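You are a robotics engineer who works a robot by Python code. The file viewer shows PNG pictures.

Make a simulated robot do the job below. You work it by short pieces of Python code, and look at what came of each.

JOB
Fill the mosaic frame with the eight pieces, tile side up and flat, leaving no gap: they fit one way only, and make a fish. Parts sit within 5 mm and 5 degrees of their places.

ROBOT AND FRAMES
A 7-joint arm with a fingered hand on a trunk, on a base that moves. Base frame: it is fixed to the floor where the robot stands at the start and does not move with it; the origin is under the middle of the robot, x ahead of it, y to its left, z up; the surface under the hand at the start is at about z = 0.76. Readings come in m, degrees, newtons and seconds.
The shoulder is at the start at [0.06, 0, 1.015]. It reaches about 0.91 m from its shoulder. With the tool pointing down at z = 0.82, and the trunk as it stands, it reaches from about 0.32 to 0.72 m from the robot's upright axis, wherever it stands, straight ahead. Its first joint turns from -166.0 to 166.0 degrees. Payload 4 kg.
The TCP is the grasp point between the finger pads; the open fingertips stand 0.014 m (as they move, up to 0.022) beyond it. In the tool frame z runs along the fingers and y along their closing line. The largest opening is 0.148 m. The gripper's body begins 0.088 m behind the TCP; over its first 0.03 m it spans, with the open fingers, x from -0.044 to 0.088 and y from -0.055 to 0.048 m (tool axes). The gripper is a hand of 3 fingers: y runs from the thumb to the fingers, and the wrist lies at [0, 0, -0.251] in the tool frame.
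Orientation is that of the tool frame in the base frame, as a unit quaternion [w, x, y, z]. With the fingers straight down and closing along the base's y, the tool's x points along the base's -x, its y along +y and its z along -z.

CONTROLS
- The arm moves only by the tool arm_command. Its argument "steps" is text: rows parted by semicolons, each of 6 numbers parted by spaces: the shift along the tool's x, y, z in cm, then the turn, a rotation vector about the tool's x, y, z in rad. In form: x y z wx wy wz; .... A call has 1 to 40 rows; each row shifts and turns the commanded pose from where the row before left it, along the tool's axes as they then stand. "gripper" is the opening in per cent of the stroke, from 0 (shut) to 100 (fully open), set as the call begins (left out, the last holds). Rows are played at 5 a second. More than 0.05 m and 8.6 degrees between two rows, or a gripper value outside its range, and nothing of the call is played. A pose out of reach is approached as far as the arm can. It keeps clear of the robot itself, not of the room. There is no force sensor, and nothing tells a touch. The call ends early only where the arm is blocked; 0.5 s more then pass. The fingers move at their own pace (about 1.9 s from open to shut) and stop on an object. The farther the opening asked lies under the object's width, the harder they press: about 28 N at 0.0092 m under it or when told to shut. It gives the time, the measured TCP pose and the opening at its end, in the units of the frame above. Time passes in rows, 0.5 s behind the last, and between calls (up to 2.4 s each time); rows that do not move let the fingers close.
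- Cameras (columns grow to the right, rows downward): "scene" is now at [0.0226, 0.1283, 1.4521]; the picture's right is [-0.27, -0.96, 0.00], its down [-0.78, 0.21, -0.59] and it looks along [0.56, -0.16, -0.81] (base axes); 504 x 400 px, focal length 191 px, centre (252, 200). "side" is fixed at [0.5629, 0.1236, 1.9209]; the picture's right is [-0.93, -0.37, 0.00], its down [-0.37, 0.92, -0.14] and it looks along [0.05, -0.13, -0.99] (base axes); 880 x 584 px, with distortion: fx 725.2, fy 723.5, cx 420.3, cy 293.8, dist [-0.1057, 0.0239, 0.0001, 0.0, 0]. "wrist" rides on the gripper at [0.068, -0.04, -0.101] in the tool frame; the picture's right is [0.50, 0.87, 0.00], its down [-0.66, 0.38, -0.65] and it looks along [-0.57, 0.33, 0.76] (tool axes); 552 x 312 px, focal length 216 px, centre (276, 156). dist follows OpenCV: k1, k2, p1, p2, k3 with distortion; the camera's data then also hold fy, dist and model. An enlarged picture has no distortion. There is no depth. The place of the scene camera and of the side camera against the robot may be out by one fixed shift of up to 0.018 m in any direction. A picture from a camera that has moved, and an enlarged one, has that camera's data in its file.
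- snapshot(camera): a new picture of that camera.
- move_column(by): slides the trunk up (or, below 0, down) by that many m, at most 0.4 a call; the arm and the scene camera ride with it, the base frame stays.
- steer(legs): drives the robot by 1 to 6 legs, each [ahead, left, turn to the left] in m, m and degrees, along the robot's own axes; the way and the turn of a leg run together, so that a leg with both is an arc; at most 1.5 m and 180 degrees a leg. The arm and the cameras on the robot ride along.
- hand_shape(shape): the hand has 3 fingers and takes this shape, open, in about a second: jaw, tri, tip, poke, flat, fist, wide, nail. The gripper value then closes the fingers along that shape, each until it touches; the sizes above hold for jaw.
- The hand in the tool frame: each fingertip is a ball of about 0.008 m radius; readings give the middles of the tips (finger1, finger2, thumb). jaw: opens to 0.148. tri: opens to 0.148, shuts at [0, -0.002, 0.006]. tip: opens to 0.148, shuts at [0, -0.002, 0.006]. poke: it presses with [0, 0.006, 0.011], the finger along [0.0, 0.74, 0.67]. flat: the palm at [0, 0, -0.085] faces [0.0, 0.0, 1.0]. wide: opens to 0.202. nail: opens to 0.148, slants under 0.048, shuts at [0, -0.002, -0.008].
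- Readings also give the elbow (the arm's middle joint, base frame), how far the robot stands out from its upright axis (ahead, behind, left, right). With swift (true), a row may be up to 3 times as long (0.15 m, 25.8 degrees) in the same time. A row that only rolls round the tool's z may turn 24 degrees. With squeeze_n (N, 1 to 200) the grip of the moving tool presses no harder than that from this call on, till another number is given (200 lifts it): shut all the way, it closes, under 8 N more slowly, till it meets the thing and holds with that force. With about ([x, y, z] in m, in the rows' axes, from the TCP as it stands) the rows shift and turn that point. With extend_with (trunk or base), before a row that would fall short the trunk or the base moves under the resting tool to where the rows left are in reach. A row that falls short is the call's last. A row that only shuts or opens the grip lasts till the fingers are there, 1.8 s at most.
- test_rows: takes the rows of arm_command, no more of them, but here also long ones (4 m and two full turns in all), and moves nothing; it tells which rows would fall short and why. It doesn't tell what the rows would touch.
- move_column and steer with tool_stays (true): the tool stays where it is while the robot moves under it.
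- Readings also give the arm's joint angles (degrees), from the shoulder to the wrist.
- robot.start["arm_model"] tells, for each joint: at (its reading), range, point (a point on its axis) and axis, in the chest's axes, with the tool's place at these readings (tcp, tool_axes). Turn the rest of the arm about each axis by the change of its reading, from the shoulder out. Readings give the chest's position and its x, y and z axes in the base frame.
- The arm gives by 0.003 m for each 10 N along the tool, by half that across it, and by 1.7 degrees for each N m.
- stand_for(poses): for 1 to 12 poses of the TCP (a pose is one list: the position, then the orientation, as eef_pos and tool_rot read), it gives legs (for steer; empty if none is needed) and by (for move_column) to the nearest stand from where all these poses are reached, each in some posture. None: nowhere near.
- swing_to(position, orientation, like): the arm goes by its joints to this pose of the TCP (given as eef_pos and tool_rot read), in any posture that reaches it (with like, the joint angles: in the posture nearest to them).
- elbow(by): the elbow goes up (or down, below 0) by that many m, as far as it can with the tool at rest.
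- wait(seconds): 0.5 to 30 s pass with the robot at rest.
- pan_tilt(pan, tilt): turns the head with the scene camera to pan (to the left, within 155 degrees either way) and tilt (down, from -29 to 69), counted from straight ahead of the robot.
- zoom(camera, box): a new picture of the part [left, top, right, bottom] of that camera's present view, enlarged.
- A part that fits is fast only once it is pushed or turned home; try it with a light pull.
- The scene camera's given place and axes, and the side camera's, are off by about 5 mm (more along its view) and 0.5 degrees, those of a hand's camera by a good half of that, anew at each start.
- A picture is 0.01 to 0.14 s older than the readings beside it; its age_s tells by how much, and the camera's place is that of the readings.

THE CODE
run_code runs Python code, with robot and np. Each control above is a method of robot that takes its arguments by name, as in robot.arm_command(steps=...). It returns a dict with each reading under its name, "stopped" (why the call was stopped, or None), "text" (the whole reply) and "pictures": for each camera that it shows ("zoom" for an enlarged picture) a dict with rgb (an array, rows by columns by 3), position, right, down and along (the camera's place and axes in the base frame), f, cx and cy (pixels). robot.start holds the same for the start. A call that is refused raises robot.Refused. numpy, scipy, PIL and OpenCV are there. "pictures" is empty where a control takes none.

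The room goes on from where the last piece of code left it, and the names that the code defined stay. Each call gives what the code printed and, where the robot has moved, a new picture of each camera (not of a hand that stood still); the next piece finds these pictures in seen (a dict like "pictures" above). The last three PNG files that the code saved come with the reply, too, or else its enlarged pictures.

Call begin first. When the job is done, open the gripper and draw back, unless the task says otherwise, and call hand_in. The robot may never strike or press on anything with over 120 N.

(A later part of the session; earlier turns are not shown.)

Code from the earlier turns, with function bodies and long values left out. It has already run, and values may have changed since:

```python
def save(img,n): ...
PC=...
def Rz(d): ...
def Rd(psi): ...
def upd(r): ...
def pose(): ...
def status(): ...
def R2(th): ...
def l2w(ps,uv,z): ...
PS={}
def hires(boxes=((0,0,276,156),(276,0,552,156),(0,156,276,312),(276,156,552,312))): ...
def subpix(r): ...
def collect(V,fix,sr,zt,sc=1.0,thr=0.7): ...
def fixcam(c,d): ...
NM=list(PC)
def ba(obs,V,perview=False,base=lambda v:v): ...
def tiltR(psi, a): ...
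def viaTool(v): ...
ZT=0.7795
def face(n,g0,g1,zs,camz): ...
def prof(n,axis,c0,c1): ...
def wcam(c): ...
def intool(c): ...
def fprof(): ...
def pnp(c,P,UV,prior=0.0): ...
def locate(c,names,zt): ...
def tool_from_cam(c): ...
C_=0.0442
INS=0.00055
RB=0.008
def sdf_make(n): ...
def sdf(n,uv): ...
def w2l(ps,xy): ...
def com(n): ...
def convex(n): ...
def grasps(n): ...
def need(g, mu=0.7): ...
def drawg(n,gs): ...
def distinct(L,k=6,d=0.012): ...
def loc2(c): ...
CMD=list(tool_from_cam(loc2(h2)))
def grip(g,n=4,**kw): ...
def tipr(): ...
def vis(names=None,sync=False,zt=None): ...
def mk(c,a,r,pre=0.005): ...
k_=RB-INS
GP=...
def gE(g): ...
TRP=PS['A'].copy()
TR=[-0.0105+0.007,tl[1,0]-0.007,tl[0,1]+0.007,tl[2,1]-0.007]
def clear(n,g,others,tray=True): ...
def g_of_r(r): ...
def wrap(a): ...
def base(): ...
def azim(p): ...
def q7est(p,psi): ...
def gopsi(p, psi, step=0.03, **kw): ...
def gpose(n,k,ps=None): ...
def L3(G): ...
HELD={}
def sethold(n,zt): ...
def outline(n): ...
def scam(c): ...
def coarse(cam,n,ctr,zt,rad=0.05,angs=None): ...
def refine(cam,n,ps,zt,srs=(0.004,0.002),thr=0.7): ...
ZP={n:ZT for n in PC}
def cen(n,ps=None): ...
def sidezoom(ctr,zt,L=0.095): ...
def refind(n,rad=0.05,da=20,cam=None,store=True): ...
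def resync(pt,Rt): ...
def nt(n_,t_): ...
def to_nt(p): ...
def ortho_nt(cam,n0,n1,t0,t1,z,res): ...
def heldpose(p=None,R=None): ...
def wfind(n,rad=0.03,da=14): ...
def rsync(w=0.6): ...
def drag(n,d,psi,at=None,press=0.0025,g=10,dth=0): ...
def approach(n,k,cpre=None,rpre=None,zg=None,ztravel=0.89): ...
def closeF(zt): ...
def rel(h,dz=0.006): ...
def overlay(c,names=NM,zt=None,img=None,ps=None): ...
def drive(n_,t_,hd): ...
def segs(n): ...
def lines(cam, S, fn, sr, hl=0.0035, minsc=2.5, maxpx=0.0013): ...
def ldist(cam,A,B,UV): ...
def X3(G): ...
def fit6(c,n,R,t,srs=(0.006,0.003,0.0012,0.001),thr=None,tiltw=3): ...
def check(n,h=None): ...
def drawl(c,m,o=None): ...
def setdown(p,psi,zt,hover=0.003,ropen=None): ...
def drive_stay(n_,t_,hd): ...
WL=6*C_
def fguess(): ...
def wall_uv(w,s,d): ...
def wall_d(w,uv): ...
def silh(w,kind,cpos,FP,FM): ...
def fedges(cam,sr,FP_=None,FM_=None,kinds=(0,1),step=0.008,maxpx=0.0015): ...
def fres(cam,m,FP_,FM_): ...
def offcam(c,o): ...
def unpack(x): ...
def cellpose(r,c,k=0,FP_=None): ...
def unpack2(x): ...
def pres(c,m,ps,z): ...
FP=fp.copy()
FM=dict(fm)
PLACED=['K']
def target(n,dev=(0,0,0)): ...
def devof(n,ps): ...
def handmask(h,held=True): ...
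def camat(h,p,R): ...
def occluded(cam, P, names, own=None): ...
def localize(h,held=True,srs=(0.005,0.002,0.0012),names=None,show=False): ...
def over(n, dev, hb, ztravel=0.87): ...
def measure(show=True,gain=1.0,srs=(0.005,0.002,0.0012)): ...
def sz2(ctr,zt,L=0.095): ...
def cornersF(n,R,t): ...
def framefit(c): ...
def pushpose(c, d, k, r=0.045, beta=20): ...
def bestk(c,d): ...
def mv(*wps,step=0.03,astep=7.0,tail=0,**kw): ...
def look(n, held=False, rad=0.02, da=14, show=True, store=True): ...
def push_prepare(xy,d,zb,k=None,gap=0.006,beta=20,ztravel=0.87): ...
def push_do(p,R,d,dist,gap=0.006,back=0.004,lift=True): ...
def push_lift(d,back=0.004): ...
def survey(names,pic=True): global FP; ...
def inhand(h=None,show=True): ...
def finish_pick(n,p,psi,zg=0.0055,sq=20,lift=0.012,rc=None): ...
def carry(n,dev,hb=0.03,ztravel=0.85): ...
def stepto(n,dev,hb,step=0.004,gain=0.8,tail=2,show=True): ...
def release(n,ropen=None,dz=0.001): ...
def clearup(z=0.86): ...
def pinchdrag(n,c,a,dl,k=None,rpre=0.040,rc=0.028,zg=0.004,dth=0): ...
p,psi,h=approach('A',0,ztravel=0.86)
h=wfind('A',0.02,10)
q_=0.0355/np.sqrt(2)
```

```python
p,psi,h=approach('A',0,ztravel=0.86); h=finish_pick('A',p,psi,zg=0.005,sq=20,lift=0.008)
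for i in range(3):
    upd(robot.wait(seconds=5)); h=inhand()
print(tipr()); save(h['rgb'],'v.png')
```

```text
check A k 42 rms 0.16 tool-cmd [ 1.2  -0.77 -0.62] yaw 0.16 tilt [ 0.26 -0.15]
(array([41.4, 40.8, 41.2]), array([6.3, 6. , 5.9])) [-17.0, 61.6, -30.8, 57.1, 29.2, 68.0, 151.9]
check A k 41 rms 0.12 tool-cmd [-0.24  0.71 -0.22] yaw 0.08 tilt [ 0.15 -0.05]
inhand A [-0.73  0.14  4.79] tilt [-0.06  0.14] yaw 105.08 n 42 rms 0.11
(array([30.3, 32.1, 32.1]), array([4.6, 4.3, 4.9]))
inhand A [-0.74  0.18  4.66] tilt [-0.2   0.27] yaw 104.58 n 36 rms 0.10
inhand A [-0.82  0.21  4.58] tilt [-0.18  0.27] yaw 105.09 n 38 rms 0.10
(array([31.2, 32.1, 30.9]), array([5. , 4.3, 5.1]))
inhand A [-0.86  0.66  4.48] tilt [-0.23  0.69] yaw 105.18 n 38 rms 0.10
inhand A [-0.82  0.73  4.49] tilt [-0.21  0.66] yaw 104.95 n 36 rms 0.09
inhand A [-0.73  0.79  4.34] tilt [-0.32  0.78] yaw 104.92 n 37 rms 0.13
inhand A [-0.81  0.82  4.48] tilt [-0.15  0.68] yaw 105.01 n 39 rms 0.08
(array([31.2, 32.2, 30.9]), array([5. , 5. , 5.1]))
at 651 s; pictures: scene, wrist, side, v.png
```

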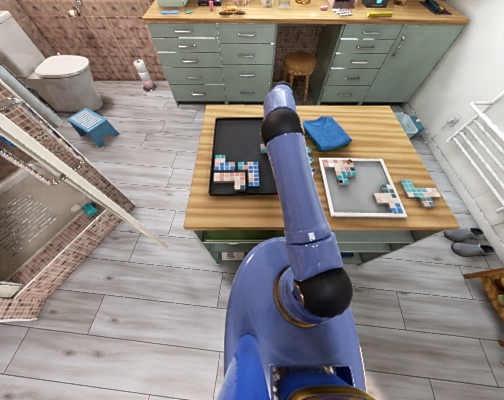

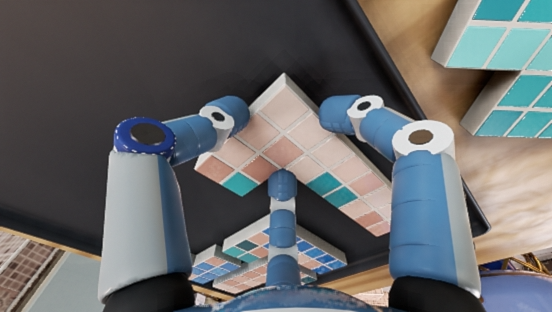

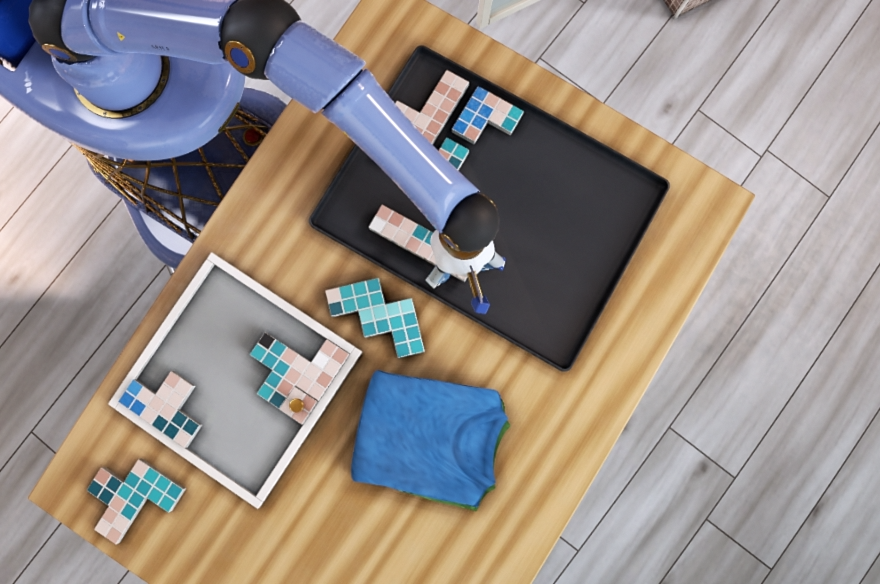

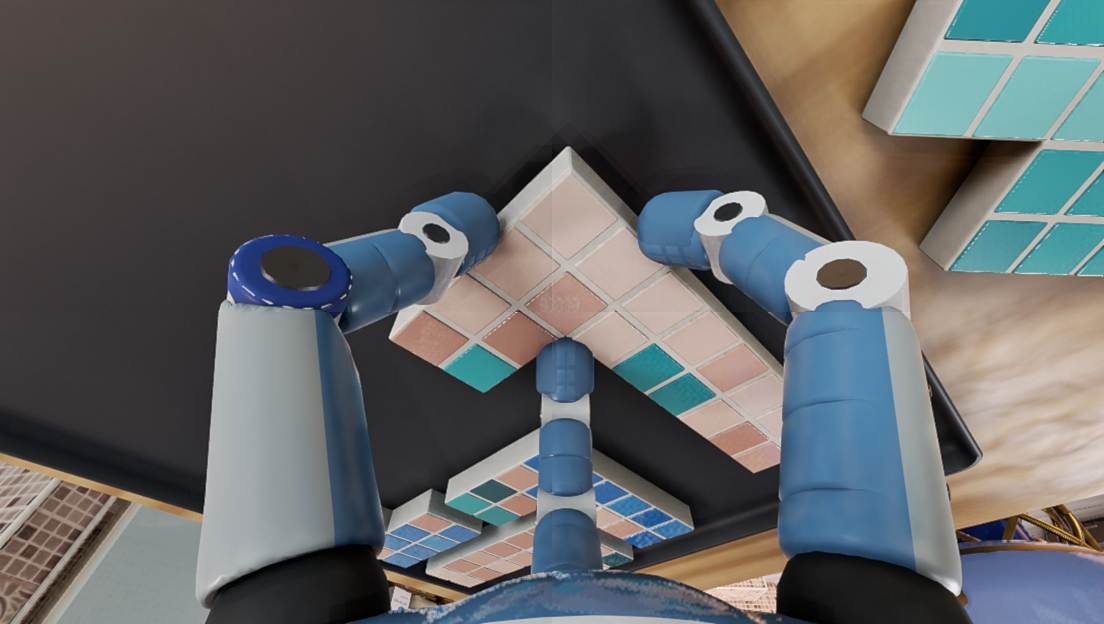

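```python
carry('A',(2,-30,0),hb=0.03); measure()
stepto('A',(2,-30,0),0.019,step=0.006);
```

```text
inhand A [-0.85  0.82  4.49] tilt [-0.18  0.7 ] yaw 104.96 n 36 rms 0.08
inhand A [-0.74  1.37  4.79] tilt [0.06 1.  ] yaw 104.30 n 48 rms 0.09
p [0.9176 0.0996 0.8178] yaw 92.92 tilt [-0.98  0.14] open 0.0492 q [32.4, 22.2, -0.3, 122.9, 1.2, 34.2, -46.6] base [1.2579, -0.1685, 170.0] t 660.1
inhand A [-0.76  1.37  4.76] tilt [0.05 1.  ] yaw 104.36 n 49 rms 0.11
 loc: edges [4 4 0 1] {'K': 5, 'H': 2, 'E': 21, 'F': 32} med 0.07 sig [0.05 0.1  0.2 ] tool-cmd [ 0.77 -1.11 -0.99] -0.14
 => A dev [  2.59 -31.94  -0.26] underside 29.5 tilt [ 0.03 -0.07]
inhand A [-0.87  1.39  4.69] tilt [0.09 0.95] yaw 104.77 n 49 rms 0.08
 loc: edges [4 0 0 1] {'K': 4, 'E': 30, 'F': 34} med 0.08 sig [0.05 0.1  0.24] tool-cmd [-0.44  0.34  0.16] -0.27
 => A dev [  1.07 -29.52  -0.68] underside 19.2 tilt [-0.04 -0.04]
at 661 s; pictures: scene, wrist, side, v.png
```

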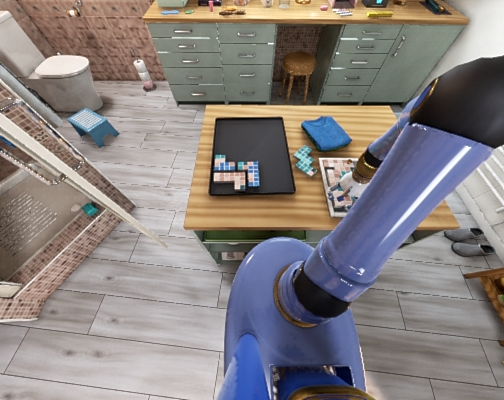

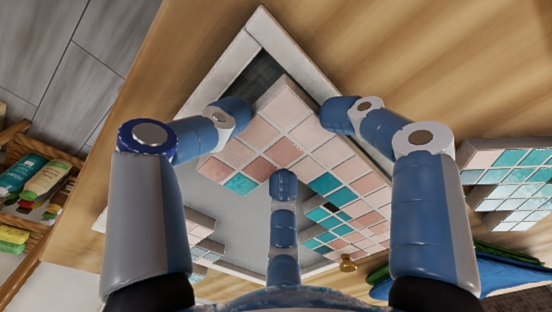

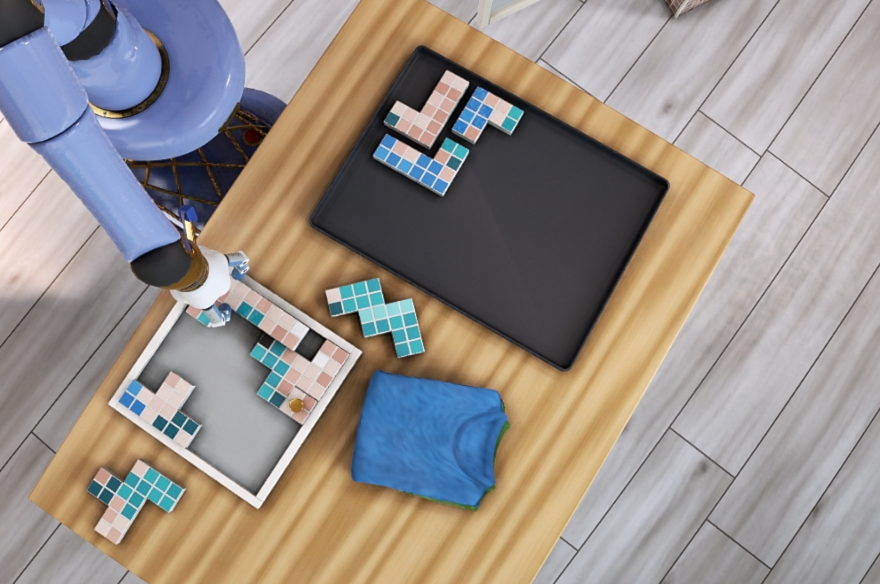

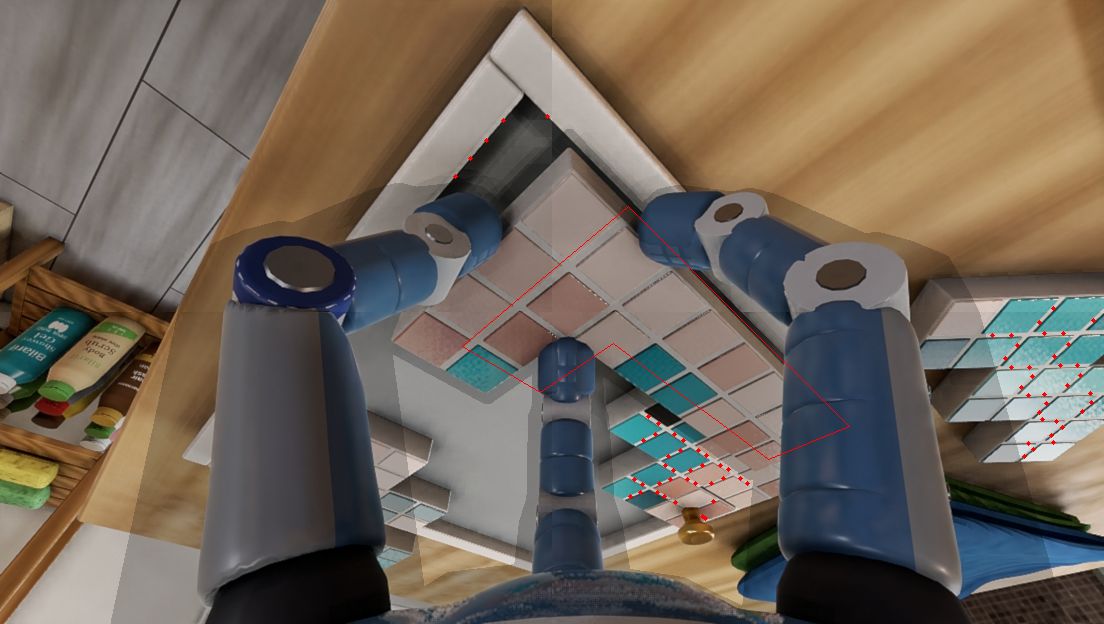

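```python
def rimpts(n):
    out=[]; s=np.linspace(0.0008,C_-0.0008,6)
    for a,b in PC[n]:
        for (da,db) in((-1,0),(1,0),(0,-1),(0,1)):
            if (a+da,b+db) in PC[n]: continue
            for t in s:
                u=b*C_+(t if db==0 else (INS if db<0 else C_-INS)); v=a*C_+(t if da==0 else (INS if da<0 else C_-INS)); out.append((u,v,db,da))
    return np.array(out)
RP={n:rimpts(n) for n in NM}
def gaps(n,ps,others=None,walls=True):
    P=l2w(ps,RP[n][:,:2],0); F=w2l(FP,P); N=w2l(FP,l2w(ps,RP[n][:,:2]+RP[n][:,2:]*0.001,0))-F; N=np.round(N*1000); res={}
    Q=l2w(ps,RP[n][:,:2]+RP[n][:,2:]*0.004,0)
    for lab,dvec in(('L',(-1,0)),('R',(1,0)),('far',(0,-1)),('near',(0,1))):
        i=(N==dvec).all(1); best=(9,'')
        if walls:
            c=F[i]@np.array(dvec); g=(FM['a']+(WL if sum(dvec)>0 else 0))-c; best=min(best,(g.min(),'wall'))
        for m in (PLACED if others is None else others):
            if m==n: continue
            q=sdf(m,w2l(PS[m],Q[i]))
            g=sdf(m,w2l(PS[m],P[i])); ok=(q<g-0.002)|(q<-0.001)
            if ok.any(): best=min(best,(g[ok].min(),m))
        res[lab]=(round(float(best[0])*1000,2),best[1])
    return res
def stepto(n,dev,hb,step=0.004,gain=0.8,tail=2,show=True):
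    p,R=over(n,dev,hb); mv((p,R,step),tail=tail); o=measure(show=show,gain=gain,srs=(0.003,0.0012)); print('    gaps',gaps(n,o[0])); return o
stepto('A',(2,-30,0),0.0135); stepto('A',(0.2,-28,0),0.012);
```

```text
inhand A [-0.89  1.39  4.7 ] tilt [0.08 0.95] yaw 104.76 n 49 rms 0.10
 loc: edges [3 0 0 1] {'K': 2, 'E': 28, 'F': 22} med 0.23 sig [0.06 0.13 0.4 ] tool-cmd [-0.43 -0.45  0.62] 0.1
 => A dev [  2.61 -29.65   0.11] underside 14.2 tilt [ 0.05 -0.04]
    gaps {'L': (3.2, 'E'), 'R': (-1.67, 'wall'), 'far': (15.63, 'wall'), 'near': (31.67, 'E')}
inhand A [-0.88  1.39  4.68] tilt [0.07 0.96] yaw 104.76 n 49 rms 0.10
 loc: edges [4 0 0 1] {'K': 3, 'E': 32, 'F': 29} med 0.16 sig [0.06 0.24 0.24] tool-cmd [ 0.55 -0.26  0.89] 0.28
 => A dev [  0.6  -28.59   0.28] underside 12.7 tilt [-0.16  0.12]
    gaps {'L': (1.33, 'E'), 'R': (0.05, 'wall'), 'far': (16.6, 'wall'), 'near': (30.67, 'E')}
at 663 s; pictures: scene, wrist, side, v.png
```

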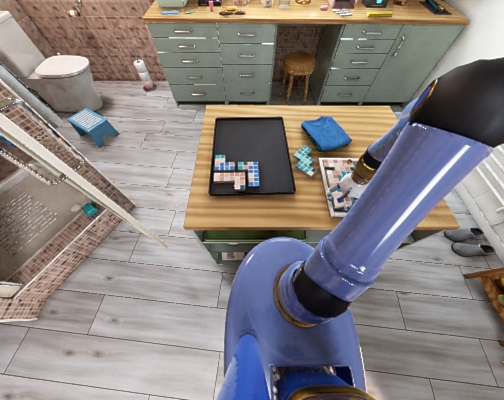

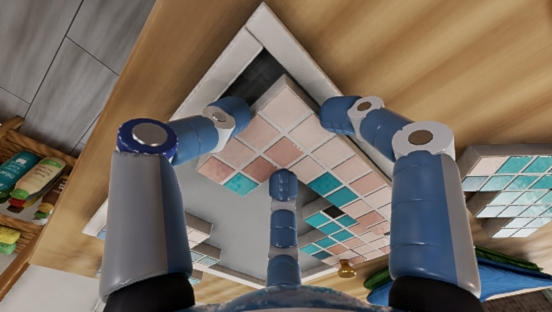

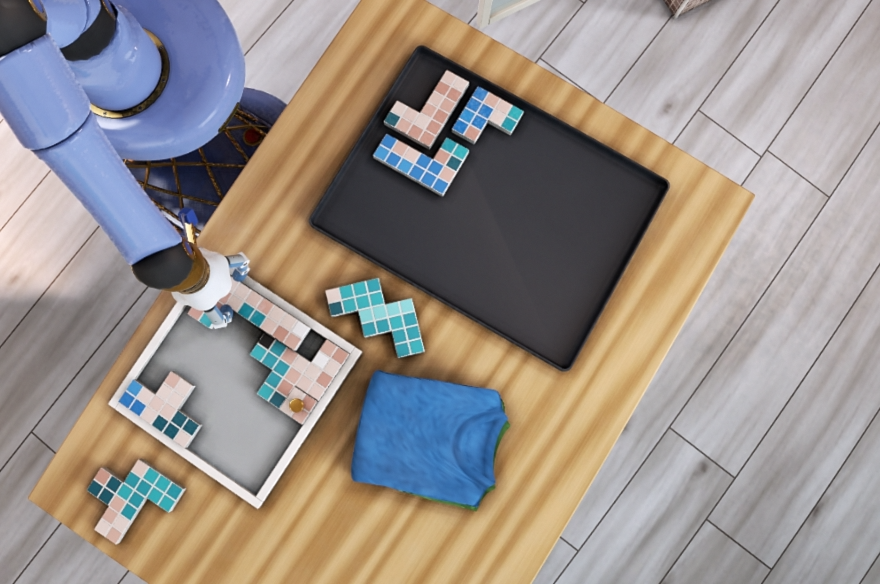

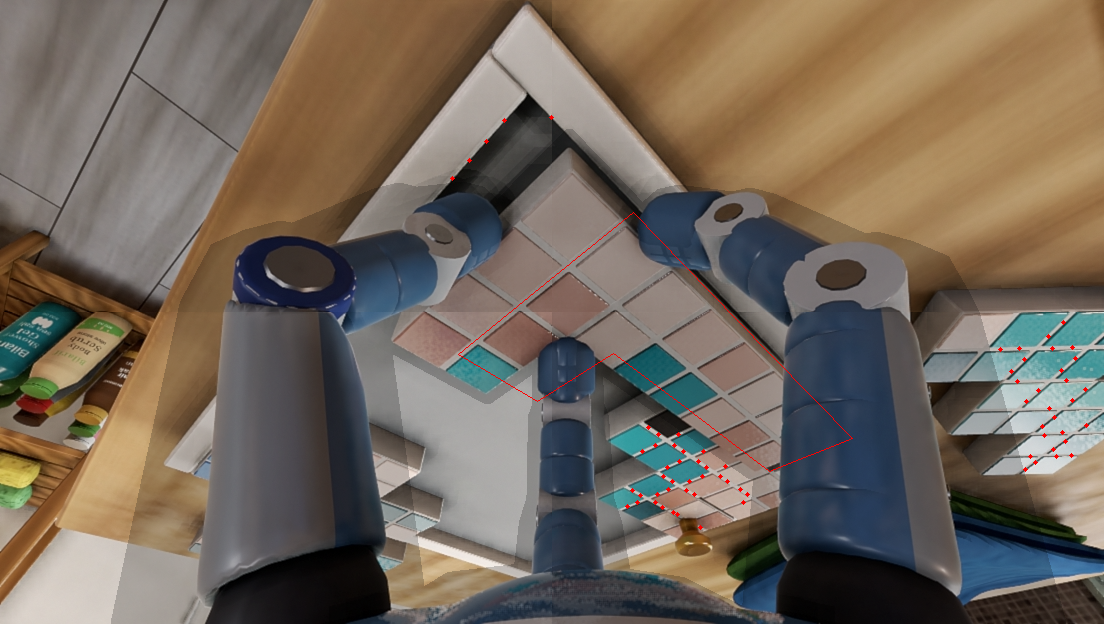

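```python
stepto('A',(-0.2,-26,-0.1),0.0108); stepto('A',(-0.1,-26,-0.1),0.0072,step=0.002);
```

```text
inhand A [-0.88  1.39  4.67] tilt [0.06 0.96] yaw 104.76 n 49 rms 0.08
 loc: edges [4 1 0 1] {'K': 3, 'E': 36, 'F': 24} med 0.05 sig [0.04 0.08 0.18] tool-cmd [-0.04 -0.19 -1.01] -0.02
 => A dev [-1.0e-02 -2.6e+01 -1.2e-01] underside 9.8 tilt [0.03 0.05]
    gaps {'L': (0.38, 'E'), 'R': (0.99, 'wall'), 'far': (19.23, 'wall'), 'near': (26.19, 'E')}
inhand A [-0.9   1.39  4.72] tilt [0.1  0.96] yaw 104.64 n 49 rms 0.09
 loc: edges [4 0 0 1] {'K': 3, 'E': 31, 'F': 30} med 0.17 sig [0.06 0.26 0.21] tool-cmd [-0.05 -0.14  1.  ] -0.25
 => A dev [ -0.09 -26.01  -0.24] underside 7.9 tilt [-0.29  0.04]
    gaps {'L': (0.09, 'E'), 'R': (0.92, 'wall'), 'far': (19.09, 'wall'), 'near': (27.87, 'E')}
at 664 s; pictures: scene, wrist, side, v.png
```

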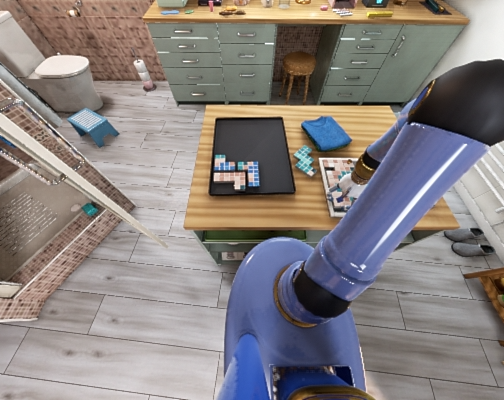

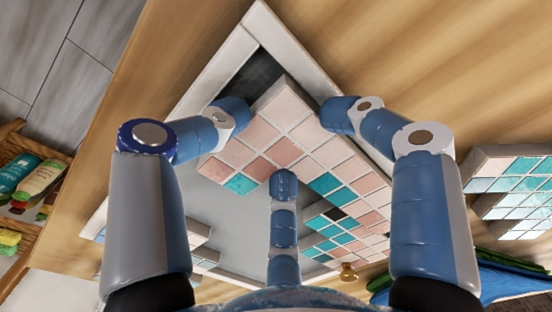

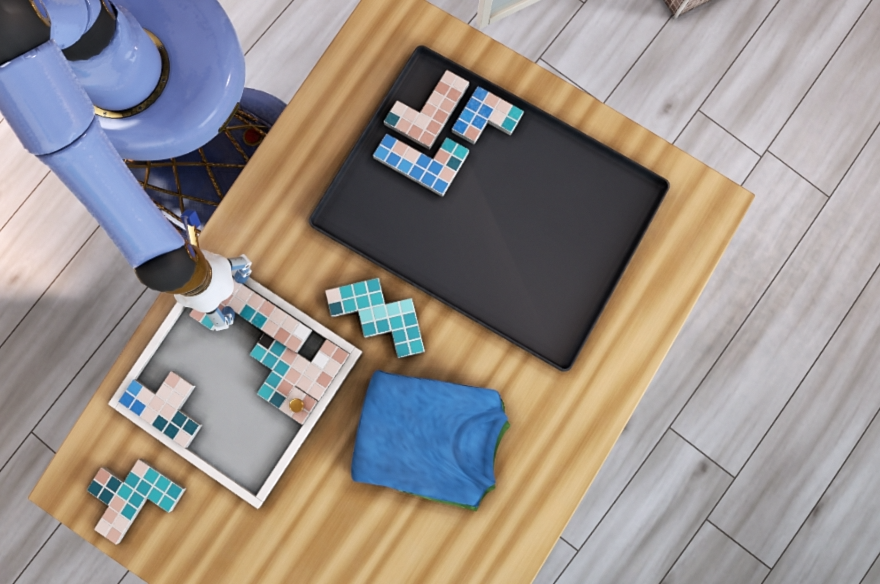

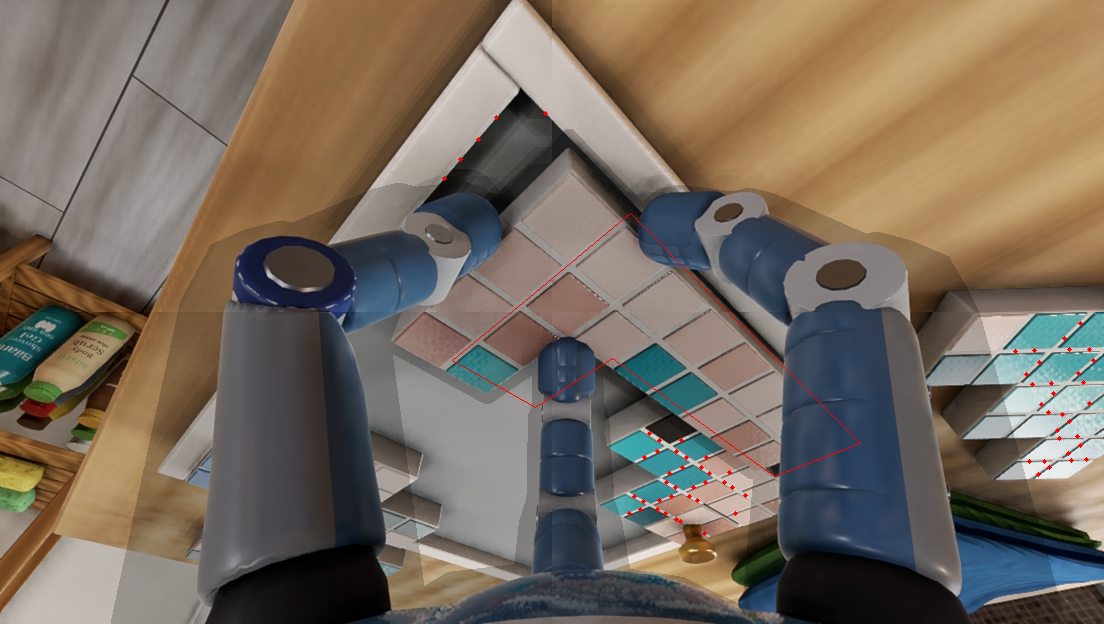

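```python
stepto('A',(0.3,-12,0),0.007); ps,hb,tl=stepto('A',(0.3,0.4,0),0.0068)
if hb<0.009 and abs(devof('A',ps)[1])<2:
    release('A',GP['A']['r']+0.003,dz=hb); clearup()
    gopsi(np.r_[nt(0.85,-0.02),0.88],90); rsync(); survey(['H','E','A'])
    for n in 'EA': print(n,gaps(n,PS[n],PLACED+['A']))
```

```text
inhand A [-0.87  1.38  4.65] tilt [0.07 0.98] yaw 104.73 n 49 rms 0.09
 loc: edges [21  0  0  3] {'K': 4, 'E': 30, 'F': 29} med 0.10 sig [0.05 0.04 0.13] tool-cmd [-0.84  1.09 -0.26] 0.03
 => A dev [ -0.63 -10.96  -0.06] underside 7.1 tilt [0.31 0.04]
    gaps {'L': (-0.16, 'E'), 'R': (1.7, 'wall'), 'far': (34.33, 'wall'), 'near': (12.89, 'E')}
inhand A [-0.89  1.39  4.66] tilt [0.08 1.  ] yaw 104.75 n 49 rms 0.10
 loc: edges [26  6  0  5] {'K': 6, 'E': 34, 'F': 28} med 0.07 sig [0.05 0.04 0.09] tool-cmd [ 0.15 -0.48 -0.09] -0.07
 => A dev [ 0.65  0.18 -0.09] underside 6.9 tilt [0.3 0. ]
    gaps {'L': (1.12, 'E'), 'R': (0.37, 'wall'), 'far': (45.43, 'wall'), 'near': (1.39, 'E')}
(array([38.7, 37.5, 38.1]), array([5.2, 6.6, 5.8]))
released: grip centre [-0.97  1.18 11.07] tilt [0.04 1.39] yaw 104.95 52 0.11
 loc: edges [20  7  0  4] {'K': 7, 'E': 41, 'F': 27} med 0.09 sig [0.04 0.05 0.08] tool-cmd [-0.07 -0.08 -0.34] -0.02
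 released A [ 0.4   0.26 -0.29] height 0.0 [ 0.08 -0.03]
frame moved [-0.05 -0.06] -0.021 200
H dev [-0.7  -1.24  0.17] | free fit z 782.7 tilt [-0.1 -0.1] 36
E dev [0.24 0.84 0.04] | free fit z 783.2 tilt [ 0.4 -0.1] 46
A dev [ 0.4   0.29 -0.29] | free fit z 784.1 tilt [0.2 0.4] 43
E {'L': (1.24, 'K'), 'R': (0.74, 'A'), 'far': (1.5, 'A'), 'near': (0.28, 'wall')}
A {'L': (0.64, 'E'), 'R': (0.36, 'wall'), 'far': (45.35, 'wall'), 'near': (0.89, 'E')}
at 673 s; pictures: scene, wrist, side, v.png, o.png
```

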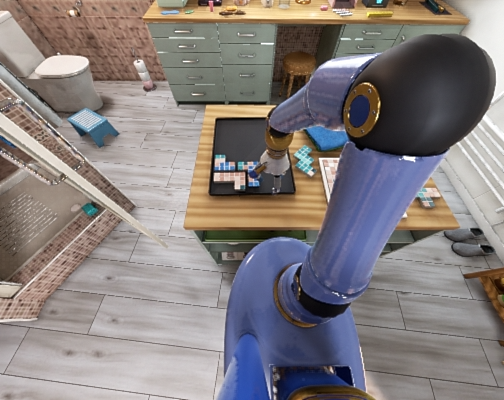

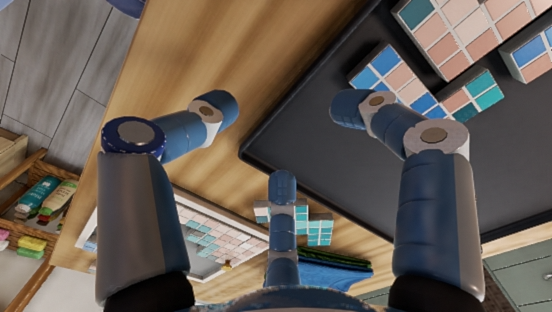

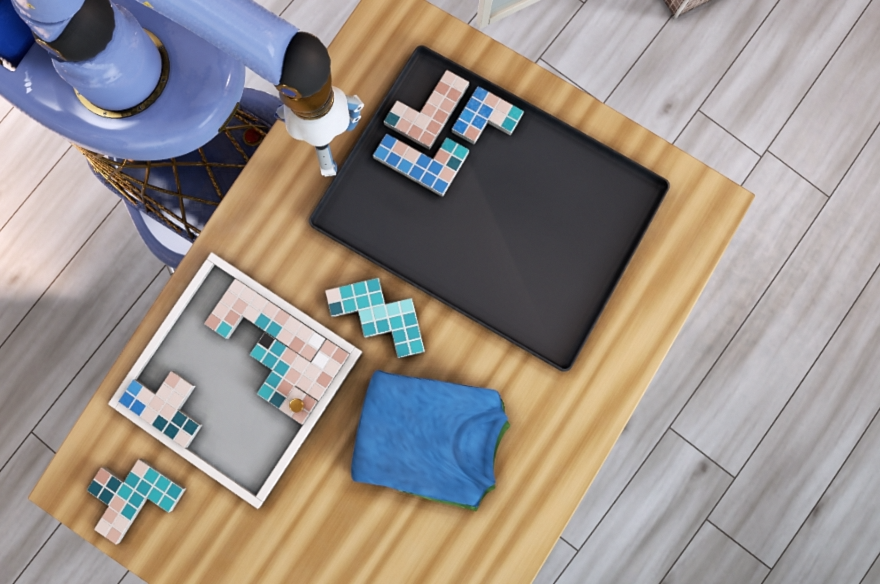

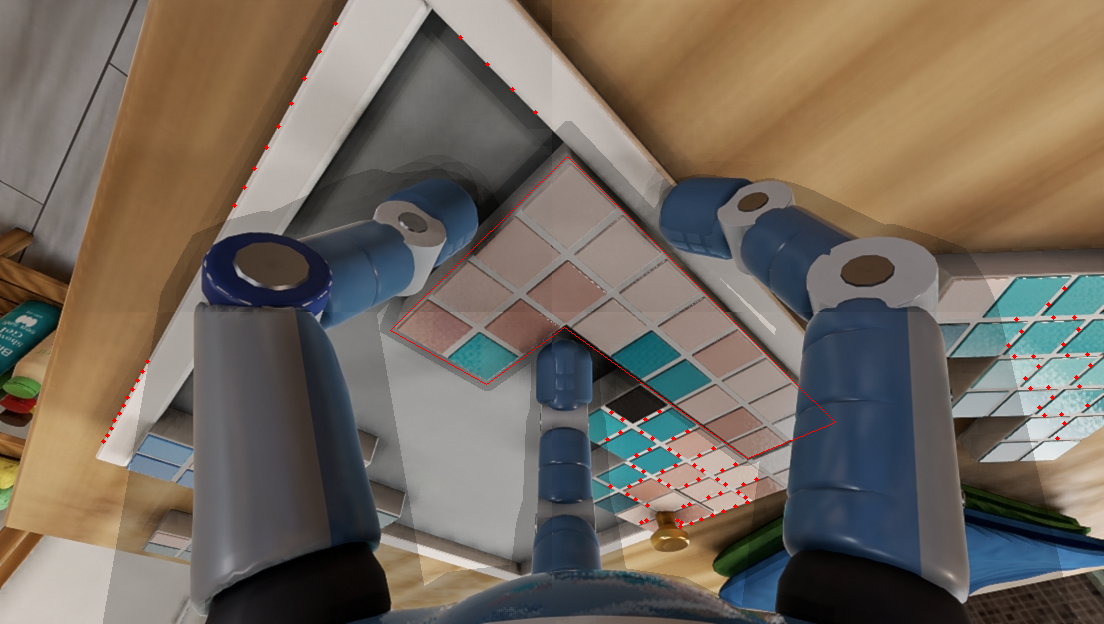

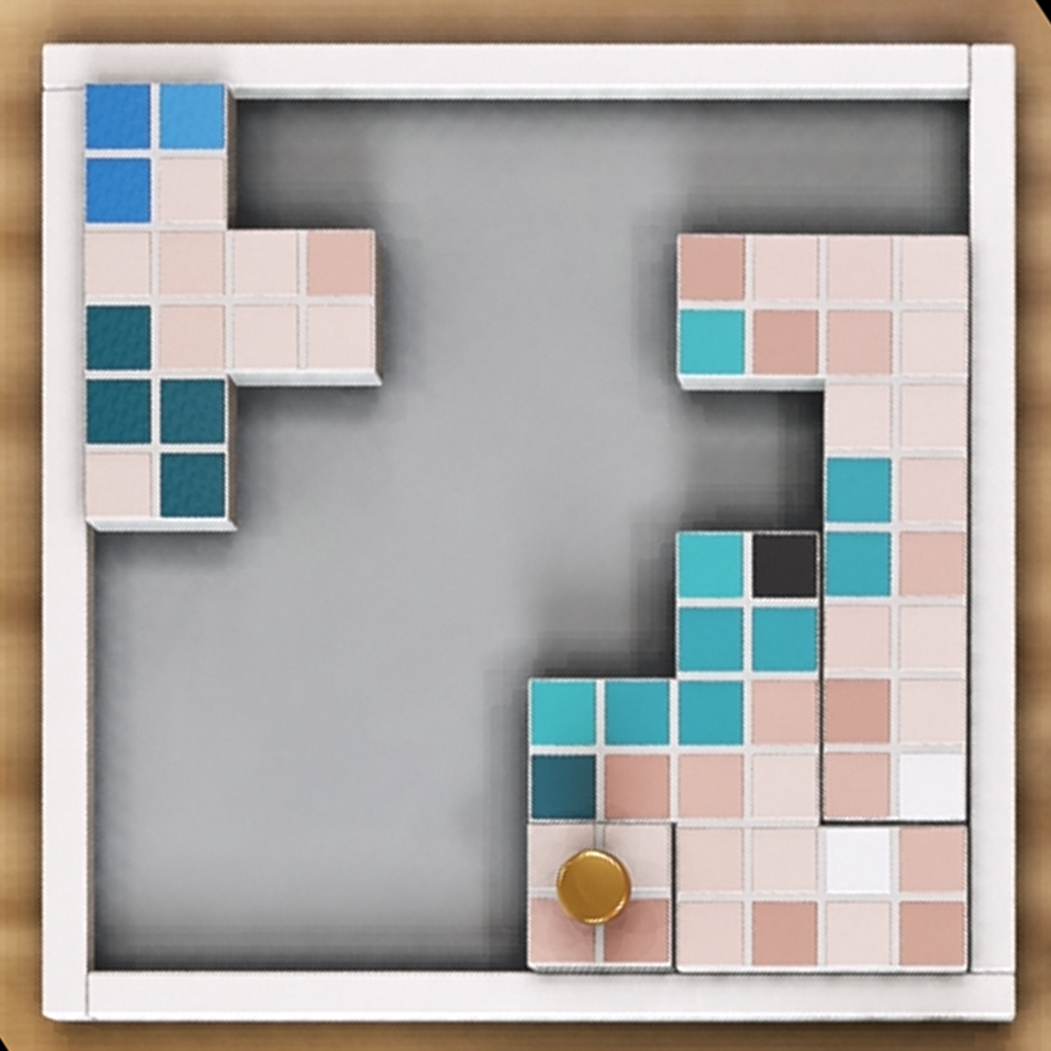

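```python
PLACED.append('A')
for n in 'BCD': refind(n,0.02,6)
cp=l2w(PS['B'],np.array([0.030,INS]),0)[:2]; print('to far rim',w2l(TRP,cp)[1]-TR[2])
db=R2(PS['B'][2])@np.array([-1,0])
PP=push_prepare(cp,db,ZT-0.008,gap=0.0035,beta=14,ztravel=0.86); status()
pt,Rt,h=check('B'); resync(pt,Rt); save(overlay(wcam(h)),'v.png')
```

```text
B score 0.89 nodes 7 rms 0.02 centre [ 699.5 -212.9] ang -8.41 moved [-0. -0.] -0.02
C score 0.82 nodes 7 rms 0.05 centre [ 724.4 -298.5] ang -8.35 moved [-0. -0.] -0.0
D score 0.88 nodes 5 rms 0.05 centre [ 633.9 -327.1] ang -8.58 moved [0. 0.] 0.01
to far rim 0.027847916681117857
finger 2 psi 82
(array([44.7, 45. , 44.9]), array([5. , 6.1, 6.5]))
p [ 0.7415 -0.2158  0.8183] yaw 81.82 tilt [-13.8    2.03] open 0.0751 q [-17.2, 26.1, 3.2, 117.5, -14.3, 23.7, 30.5] base [1.2579, -0.1685, 170.0] t 676.3
check B k 37 rms 0.13 tool-cmd [ 0.71 -0.27 -1.43] yaw 0.13 tilt [-13.78   1.82]
at 676 s; pictures: scene, wrist, side, v.png
```

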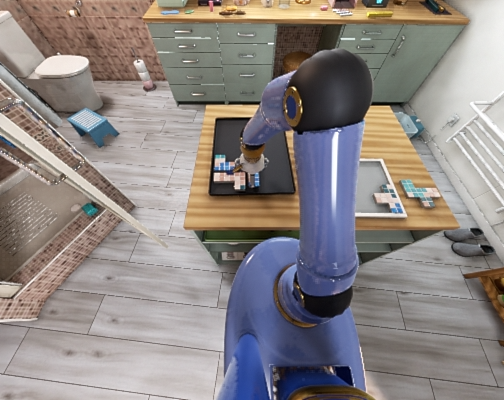

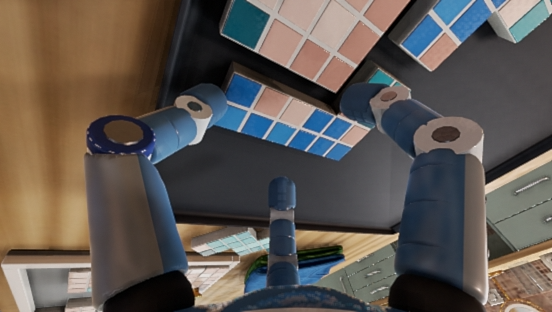

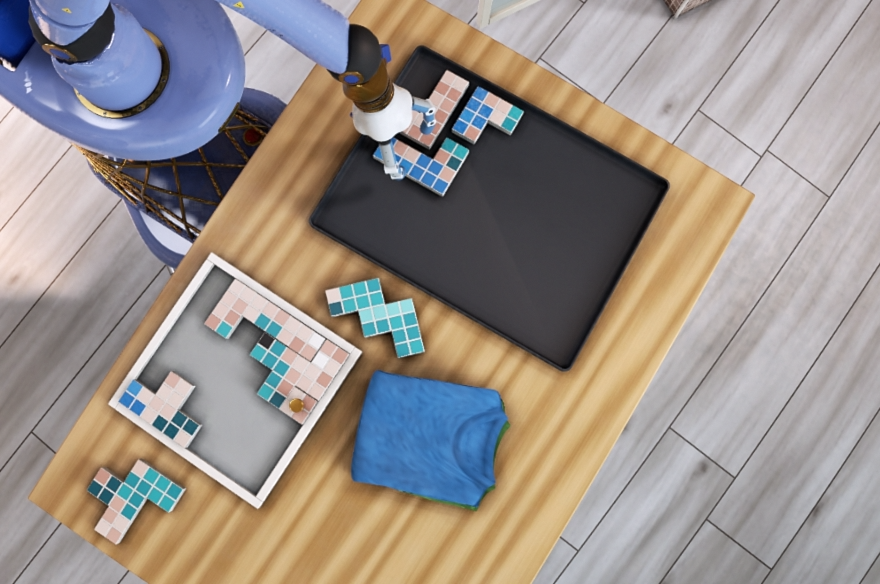

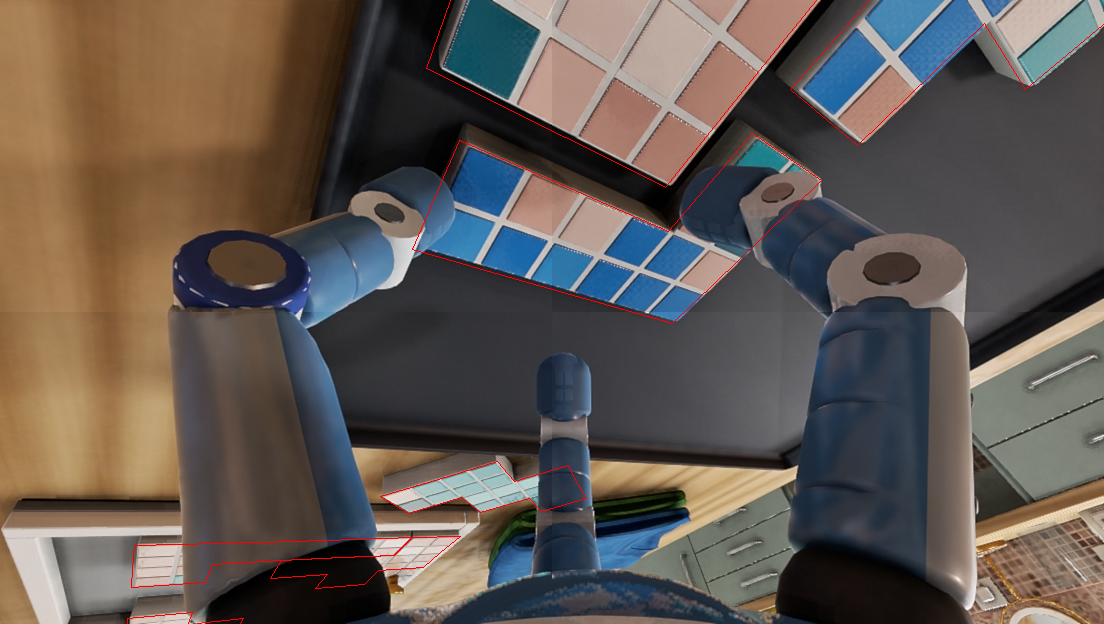

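```python
push_do(*PP,0.025,gap=0.0035)
PS['B'][:2]+=db*0.025
gopsi(np.r_[nt(0.85,0.12),0.88],90); rsync()
for n in 'BCD': refind(n,0.03,20)
for n in 'BCD': print(n,clear(n,GP[n],'BCD'))
save(overlay(sidezoom(cen('B'),ZT,0.17),'BCD'),'v.png')
```

```text
down [-2.7 -0.8  1. ]
end [-2.3 -0.3  0.7] (array([44.7, 45. , 44.9]), array([5. , 6.1, 6.5]))
B score 0.89 nodes 7 rms 0.01 centre [ 672.1 -209. ] ang -8.28 moved [-2.7  0.2] 0.13
C score 0.82 nodes 7 rms 0.04 centre [ 724.4 -298.5] ang -8.35 moved [-0. -0.] 0.0
D score 0.88 nodes 5 rms 0.05 centre [ 633.9 -327.1] ang -8.58 moved [-0.  0.] 0.0
B [('D', 69.4), ('C', 79.6), ('C', 20.0)]
C [('D', -1.9), ('B', -10.3), ('rim', np.float64(33.6))]
D [('rim', np.float64(-15.9)), ('B', 37.0), ('C', -9.6)]
at 683 s; pictures: scene, wrist, side, v.png
```

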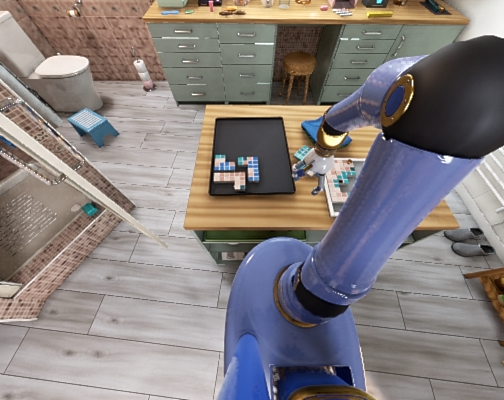

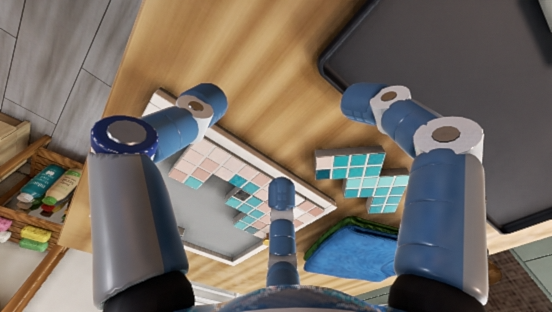

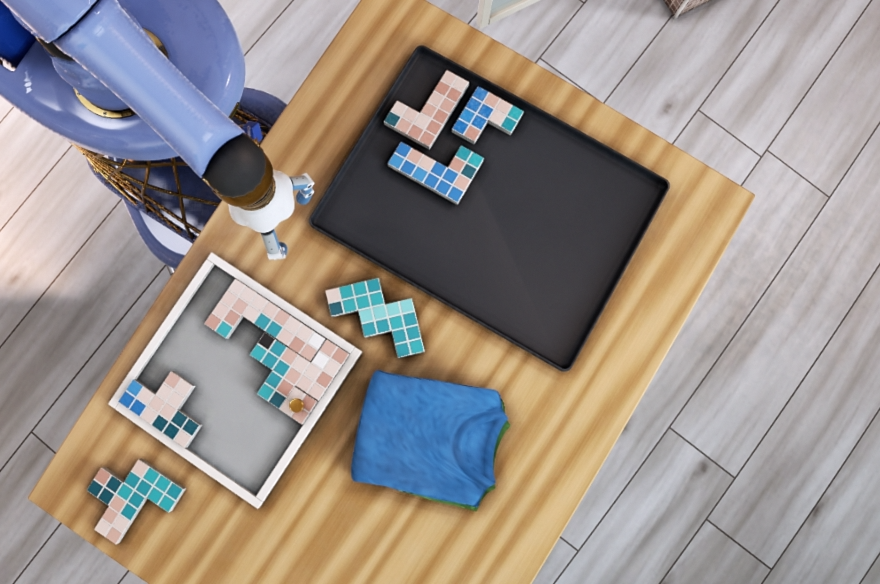

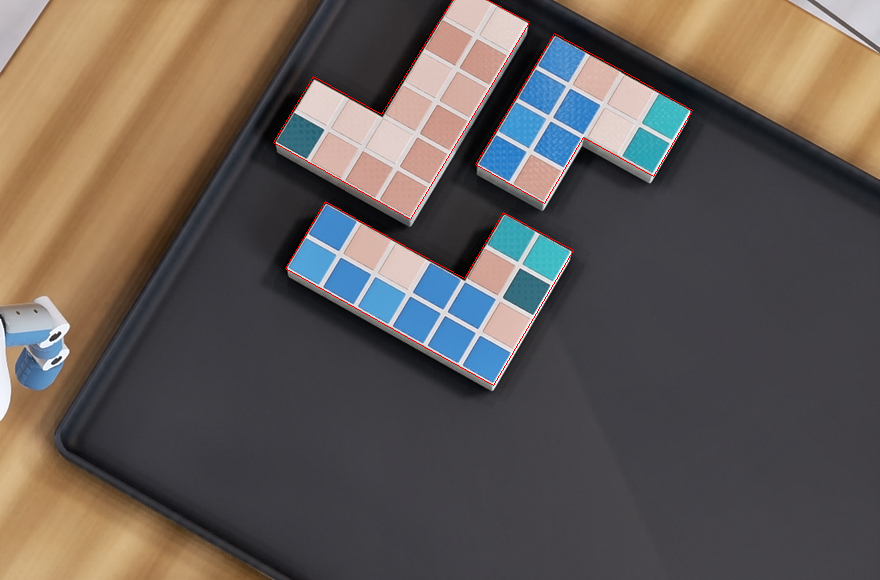

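```python
p,psi,h=approach('B',1,ztravel=0.86); h=finish_pick('B',p,psi,zg=0.005,sq=20,lift=0.008)
carry('B',(-23,-1.5,0),hb=0.03); measure()
stepto('B',(-23,-1.5,0),0.019,step=0.006);
```

```text
check B k 33 rms 0.17 tool-cmd [ 1.2   0.08 -0.15] yaw -0.28 tilt [0.1  0.37]
(array([42. , 41.4, 40.9]), array([6. , 6.2, 6.4])) [-2.5, 48.6, 19.4, 79.3, -17.9, 55.1, -50.6]
check B k 31 rms 0.20 tool-cmd [-0.29  0.23 -0.51] yaw 0.21 tilt [ 0.09 -0.19]
inhand B [0.34 0.08 4.49] tilt [0.16 0.15] yaw -14.79 n 31 rms 0.20
(array([33. , 30.9, 29.7]), array([5.6, 4.9, 5.3]))
inhand B [0.78 1.36 4.13] tilt [0.27 0.29] yaw -14.92 n 28 rms 0.18
inhand B [0.85 1.34 4.1 ] tilt [0.54 0.22] yaw -14.99 n 28 rms 0.18
(array([33.6, 30.9, 29.7]), array([5.9, 4.9, 5.3]))
inhand B [1.03 1.57 4.06] tilt [0.43 0.34] yaw -15.60 n 27 rms 0.16
inhand B [1.03 1.59 4.09] tilt [0.55 0.4 ] yaw -15.61 n 29 rms 0.20
inhand B [1.04 1.67 4.16] tilt [0.49 0.4 ] yaw -15.18 n 36 rms 0.15
p [0.9503 0.2    0.8167] yaw 63.76 tilt [-0.35 -0.08] open 0.0483 q [40.8, 29.2, -5.7, 110.6, 4.9, 40.2, -33.3] base [1.2579, -0.1685, 170.0] t 704.4
inhand B [1.02 1.71 4.18] tilt [0.49 0.41] yaw -15.19 n 36 rms 0.15
 loc: edges [19  6 15  0] {'K': 4, 'H': 19, 'E': 23, 'A': 6, 'G': 9} med 0.13 sig [0.03 0.06 0.06] tool-cmd [-0.34 -0.15 -0.49] 0.06
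 => B dev [-22.61  -0.47   0.09] underside 29.5 tilt [-0.13 -0.29]
inhand B [1.02 1.71 4.18] tilt [0.47 0.41] yaw -15.18 n 36 rms 0.15
 loc: edges [21  6 15  0] {'K': 4, 'H': 21, 'E': 19, 'A': 6, 'G': 9} med 0.15 sig [0.03 0.05 0.06] tool-cmd [ 0.02  0.04 -0.57] 0.05
 => B dev [-23.02  -1.55   0.05] underside 18.5 tilt [-0.07  0.17]
    gaps {'L': (22.86, 'H'), 'R': (24.15, 'wall'), 'far': (-0.48, 'wall'), 'near': (2.73, 'A')}
at 705 s; pictures: scene, wrist, side, v.png
```

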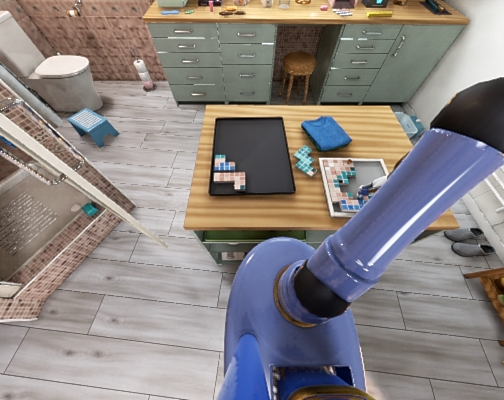

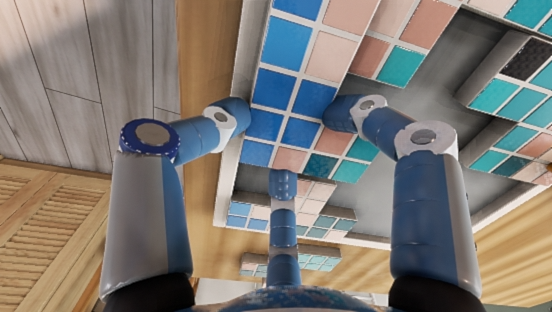

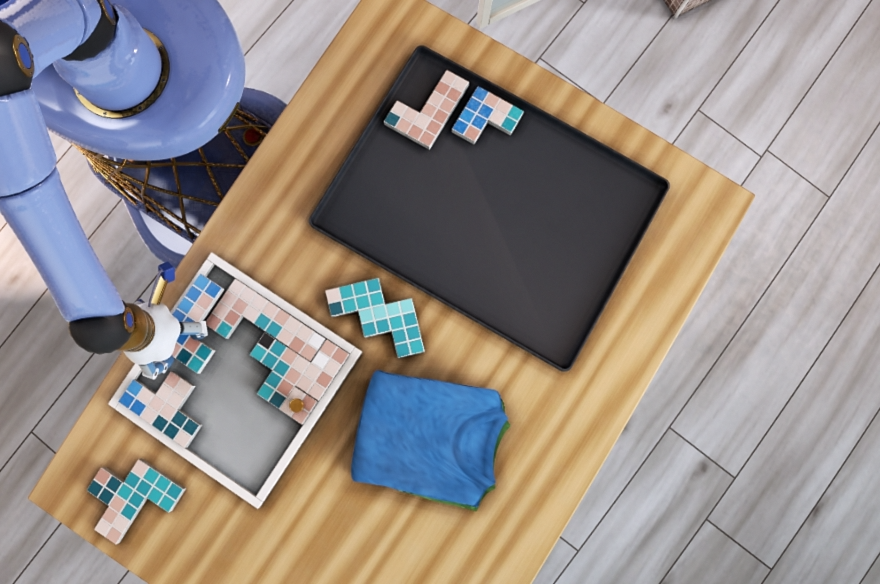

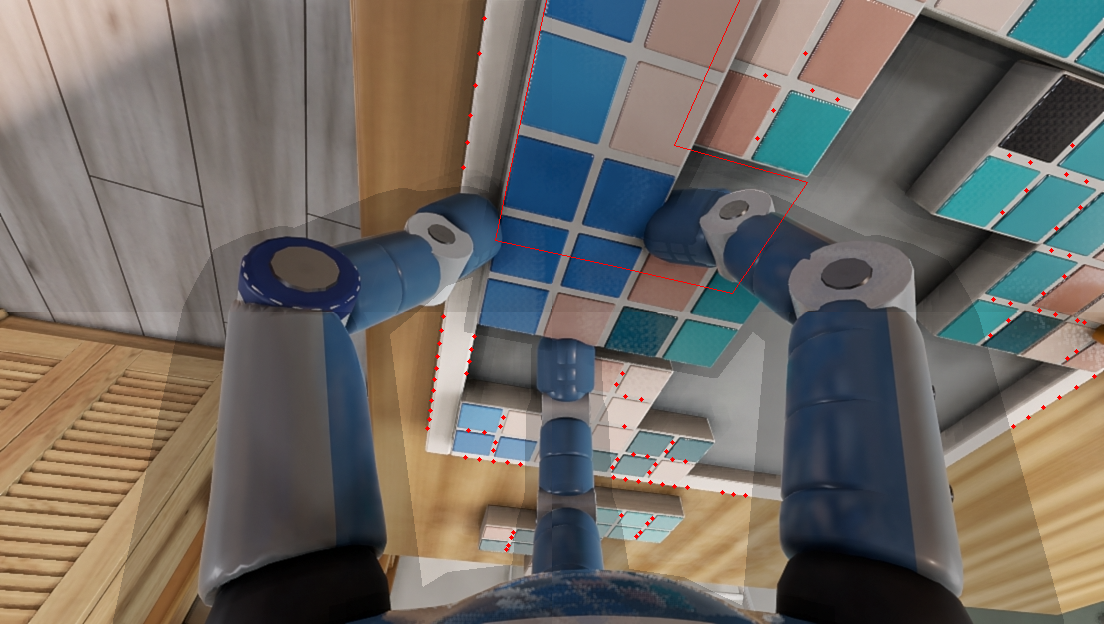

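```python
stepto('B',(-23,-1.0,0),0.013); ps,hb,tl=stepto('B',(-23,0.1,0),0.011)
g=gaps('B',ps)
if g['far'][0]>0.3:
    ps,hb,tl=stepto('B',(-23,0.1,0),0.0075,step=0.002)
```

```text
inhand B [1.03 1.71 4.18] tilt [0.48 0.41] yaw -15.18 n 36 rms 0.16
 loc: edges [22  5 15  0] {'K': 3, 'H': 22, 'E': 16, 'A': 6, 'G': 9} med 0.16 sig [0.03 0.05 0.07] tool-cmd [0.35 0.1  0.07] 0.06
 => B dev [-23.15  -1.36   0.06] underside 13.1 tilt [-0.07  0.16]
    gaps {'L': (22.75, 'H'), 'R': (24.27, 'wall'), 'far': (-0.3, 'wall'), 'near': (2.54, 'A')}
inhand B [1.02 1.71 4.18] tilt [0.49 0.41] yaw -15.18 n 36 rms 0.16
 loc: edges [18  5 14  0] {'K': 4, 'H': 20, 'E': 16, 'A': 6, 'G': 8} med 0.14 sig [0.03 0.05 0.06] tool-cmd [-0.45 -0.07 -0.01] 0.07
 => B dev [-22.83   0.52   0.06] underside 11.1 tilt [0.4  0.01]
    gaps {'L': (23.07, 'H'), 'R': (23.96, 'wall'), 'far': (1.57, 'wall'), 'near': (0.66, 'A')}
inhand B [1.   1.76 4.19] tilt [0.44 0.44] yaw -15.18 n 36 rms 0.14
 loc: edges [18  5 14  0] {'K': 1, 'H': 20, 'E': 14, 'A': 6, 'G': 8} med 0.14 sig [0.03 0.05 0.06] tool-cmd [-0.54  0.08  0.51] 0.07
 => B dev [-23.     0.64   0.08] underside 8.0 tilt [-0.14  0.13]
    gaps {'L': (22.91, 'H'), 'R': (24.13, 'wall'), 'far': (1.68, 'wall'), 'near': (0.55, 'A')}
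at 708 s; pictures: scene, wrist, side, v.png
```

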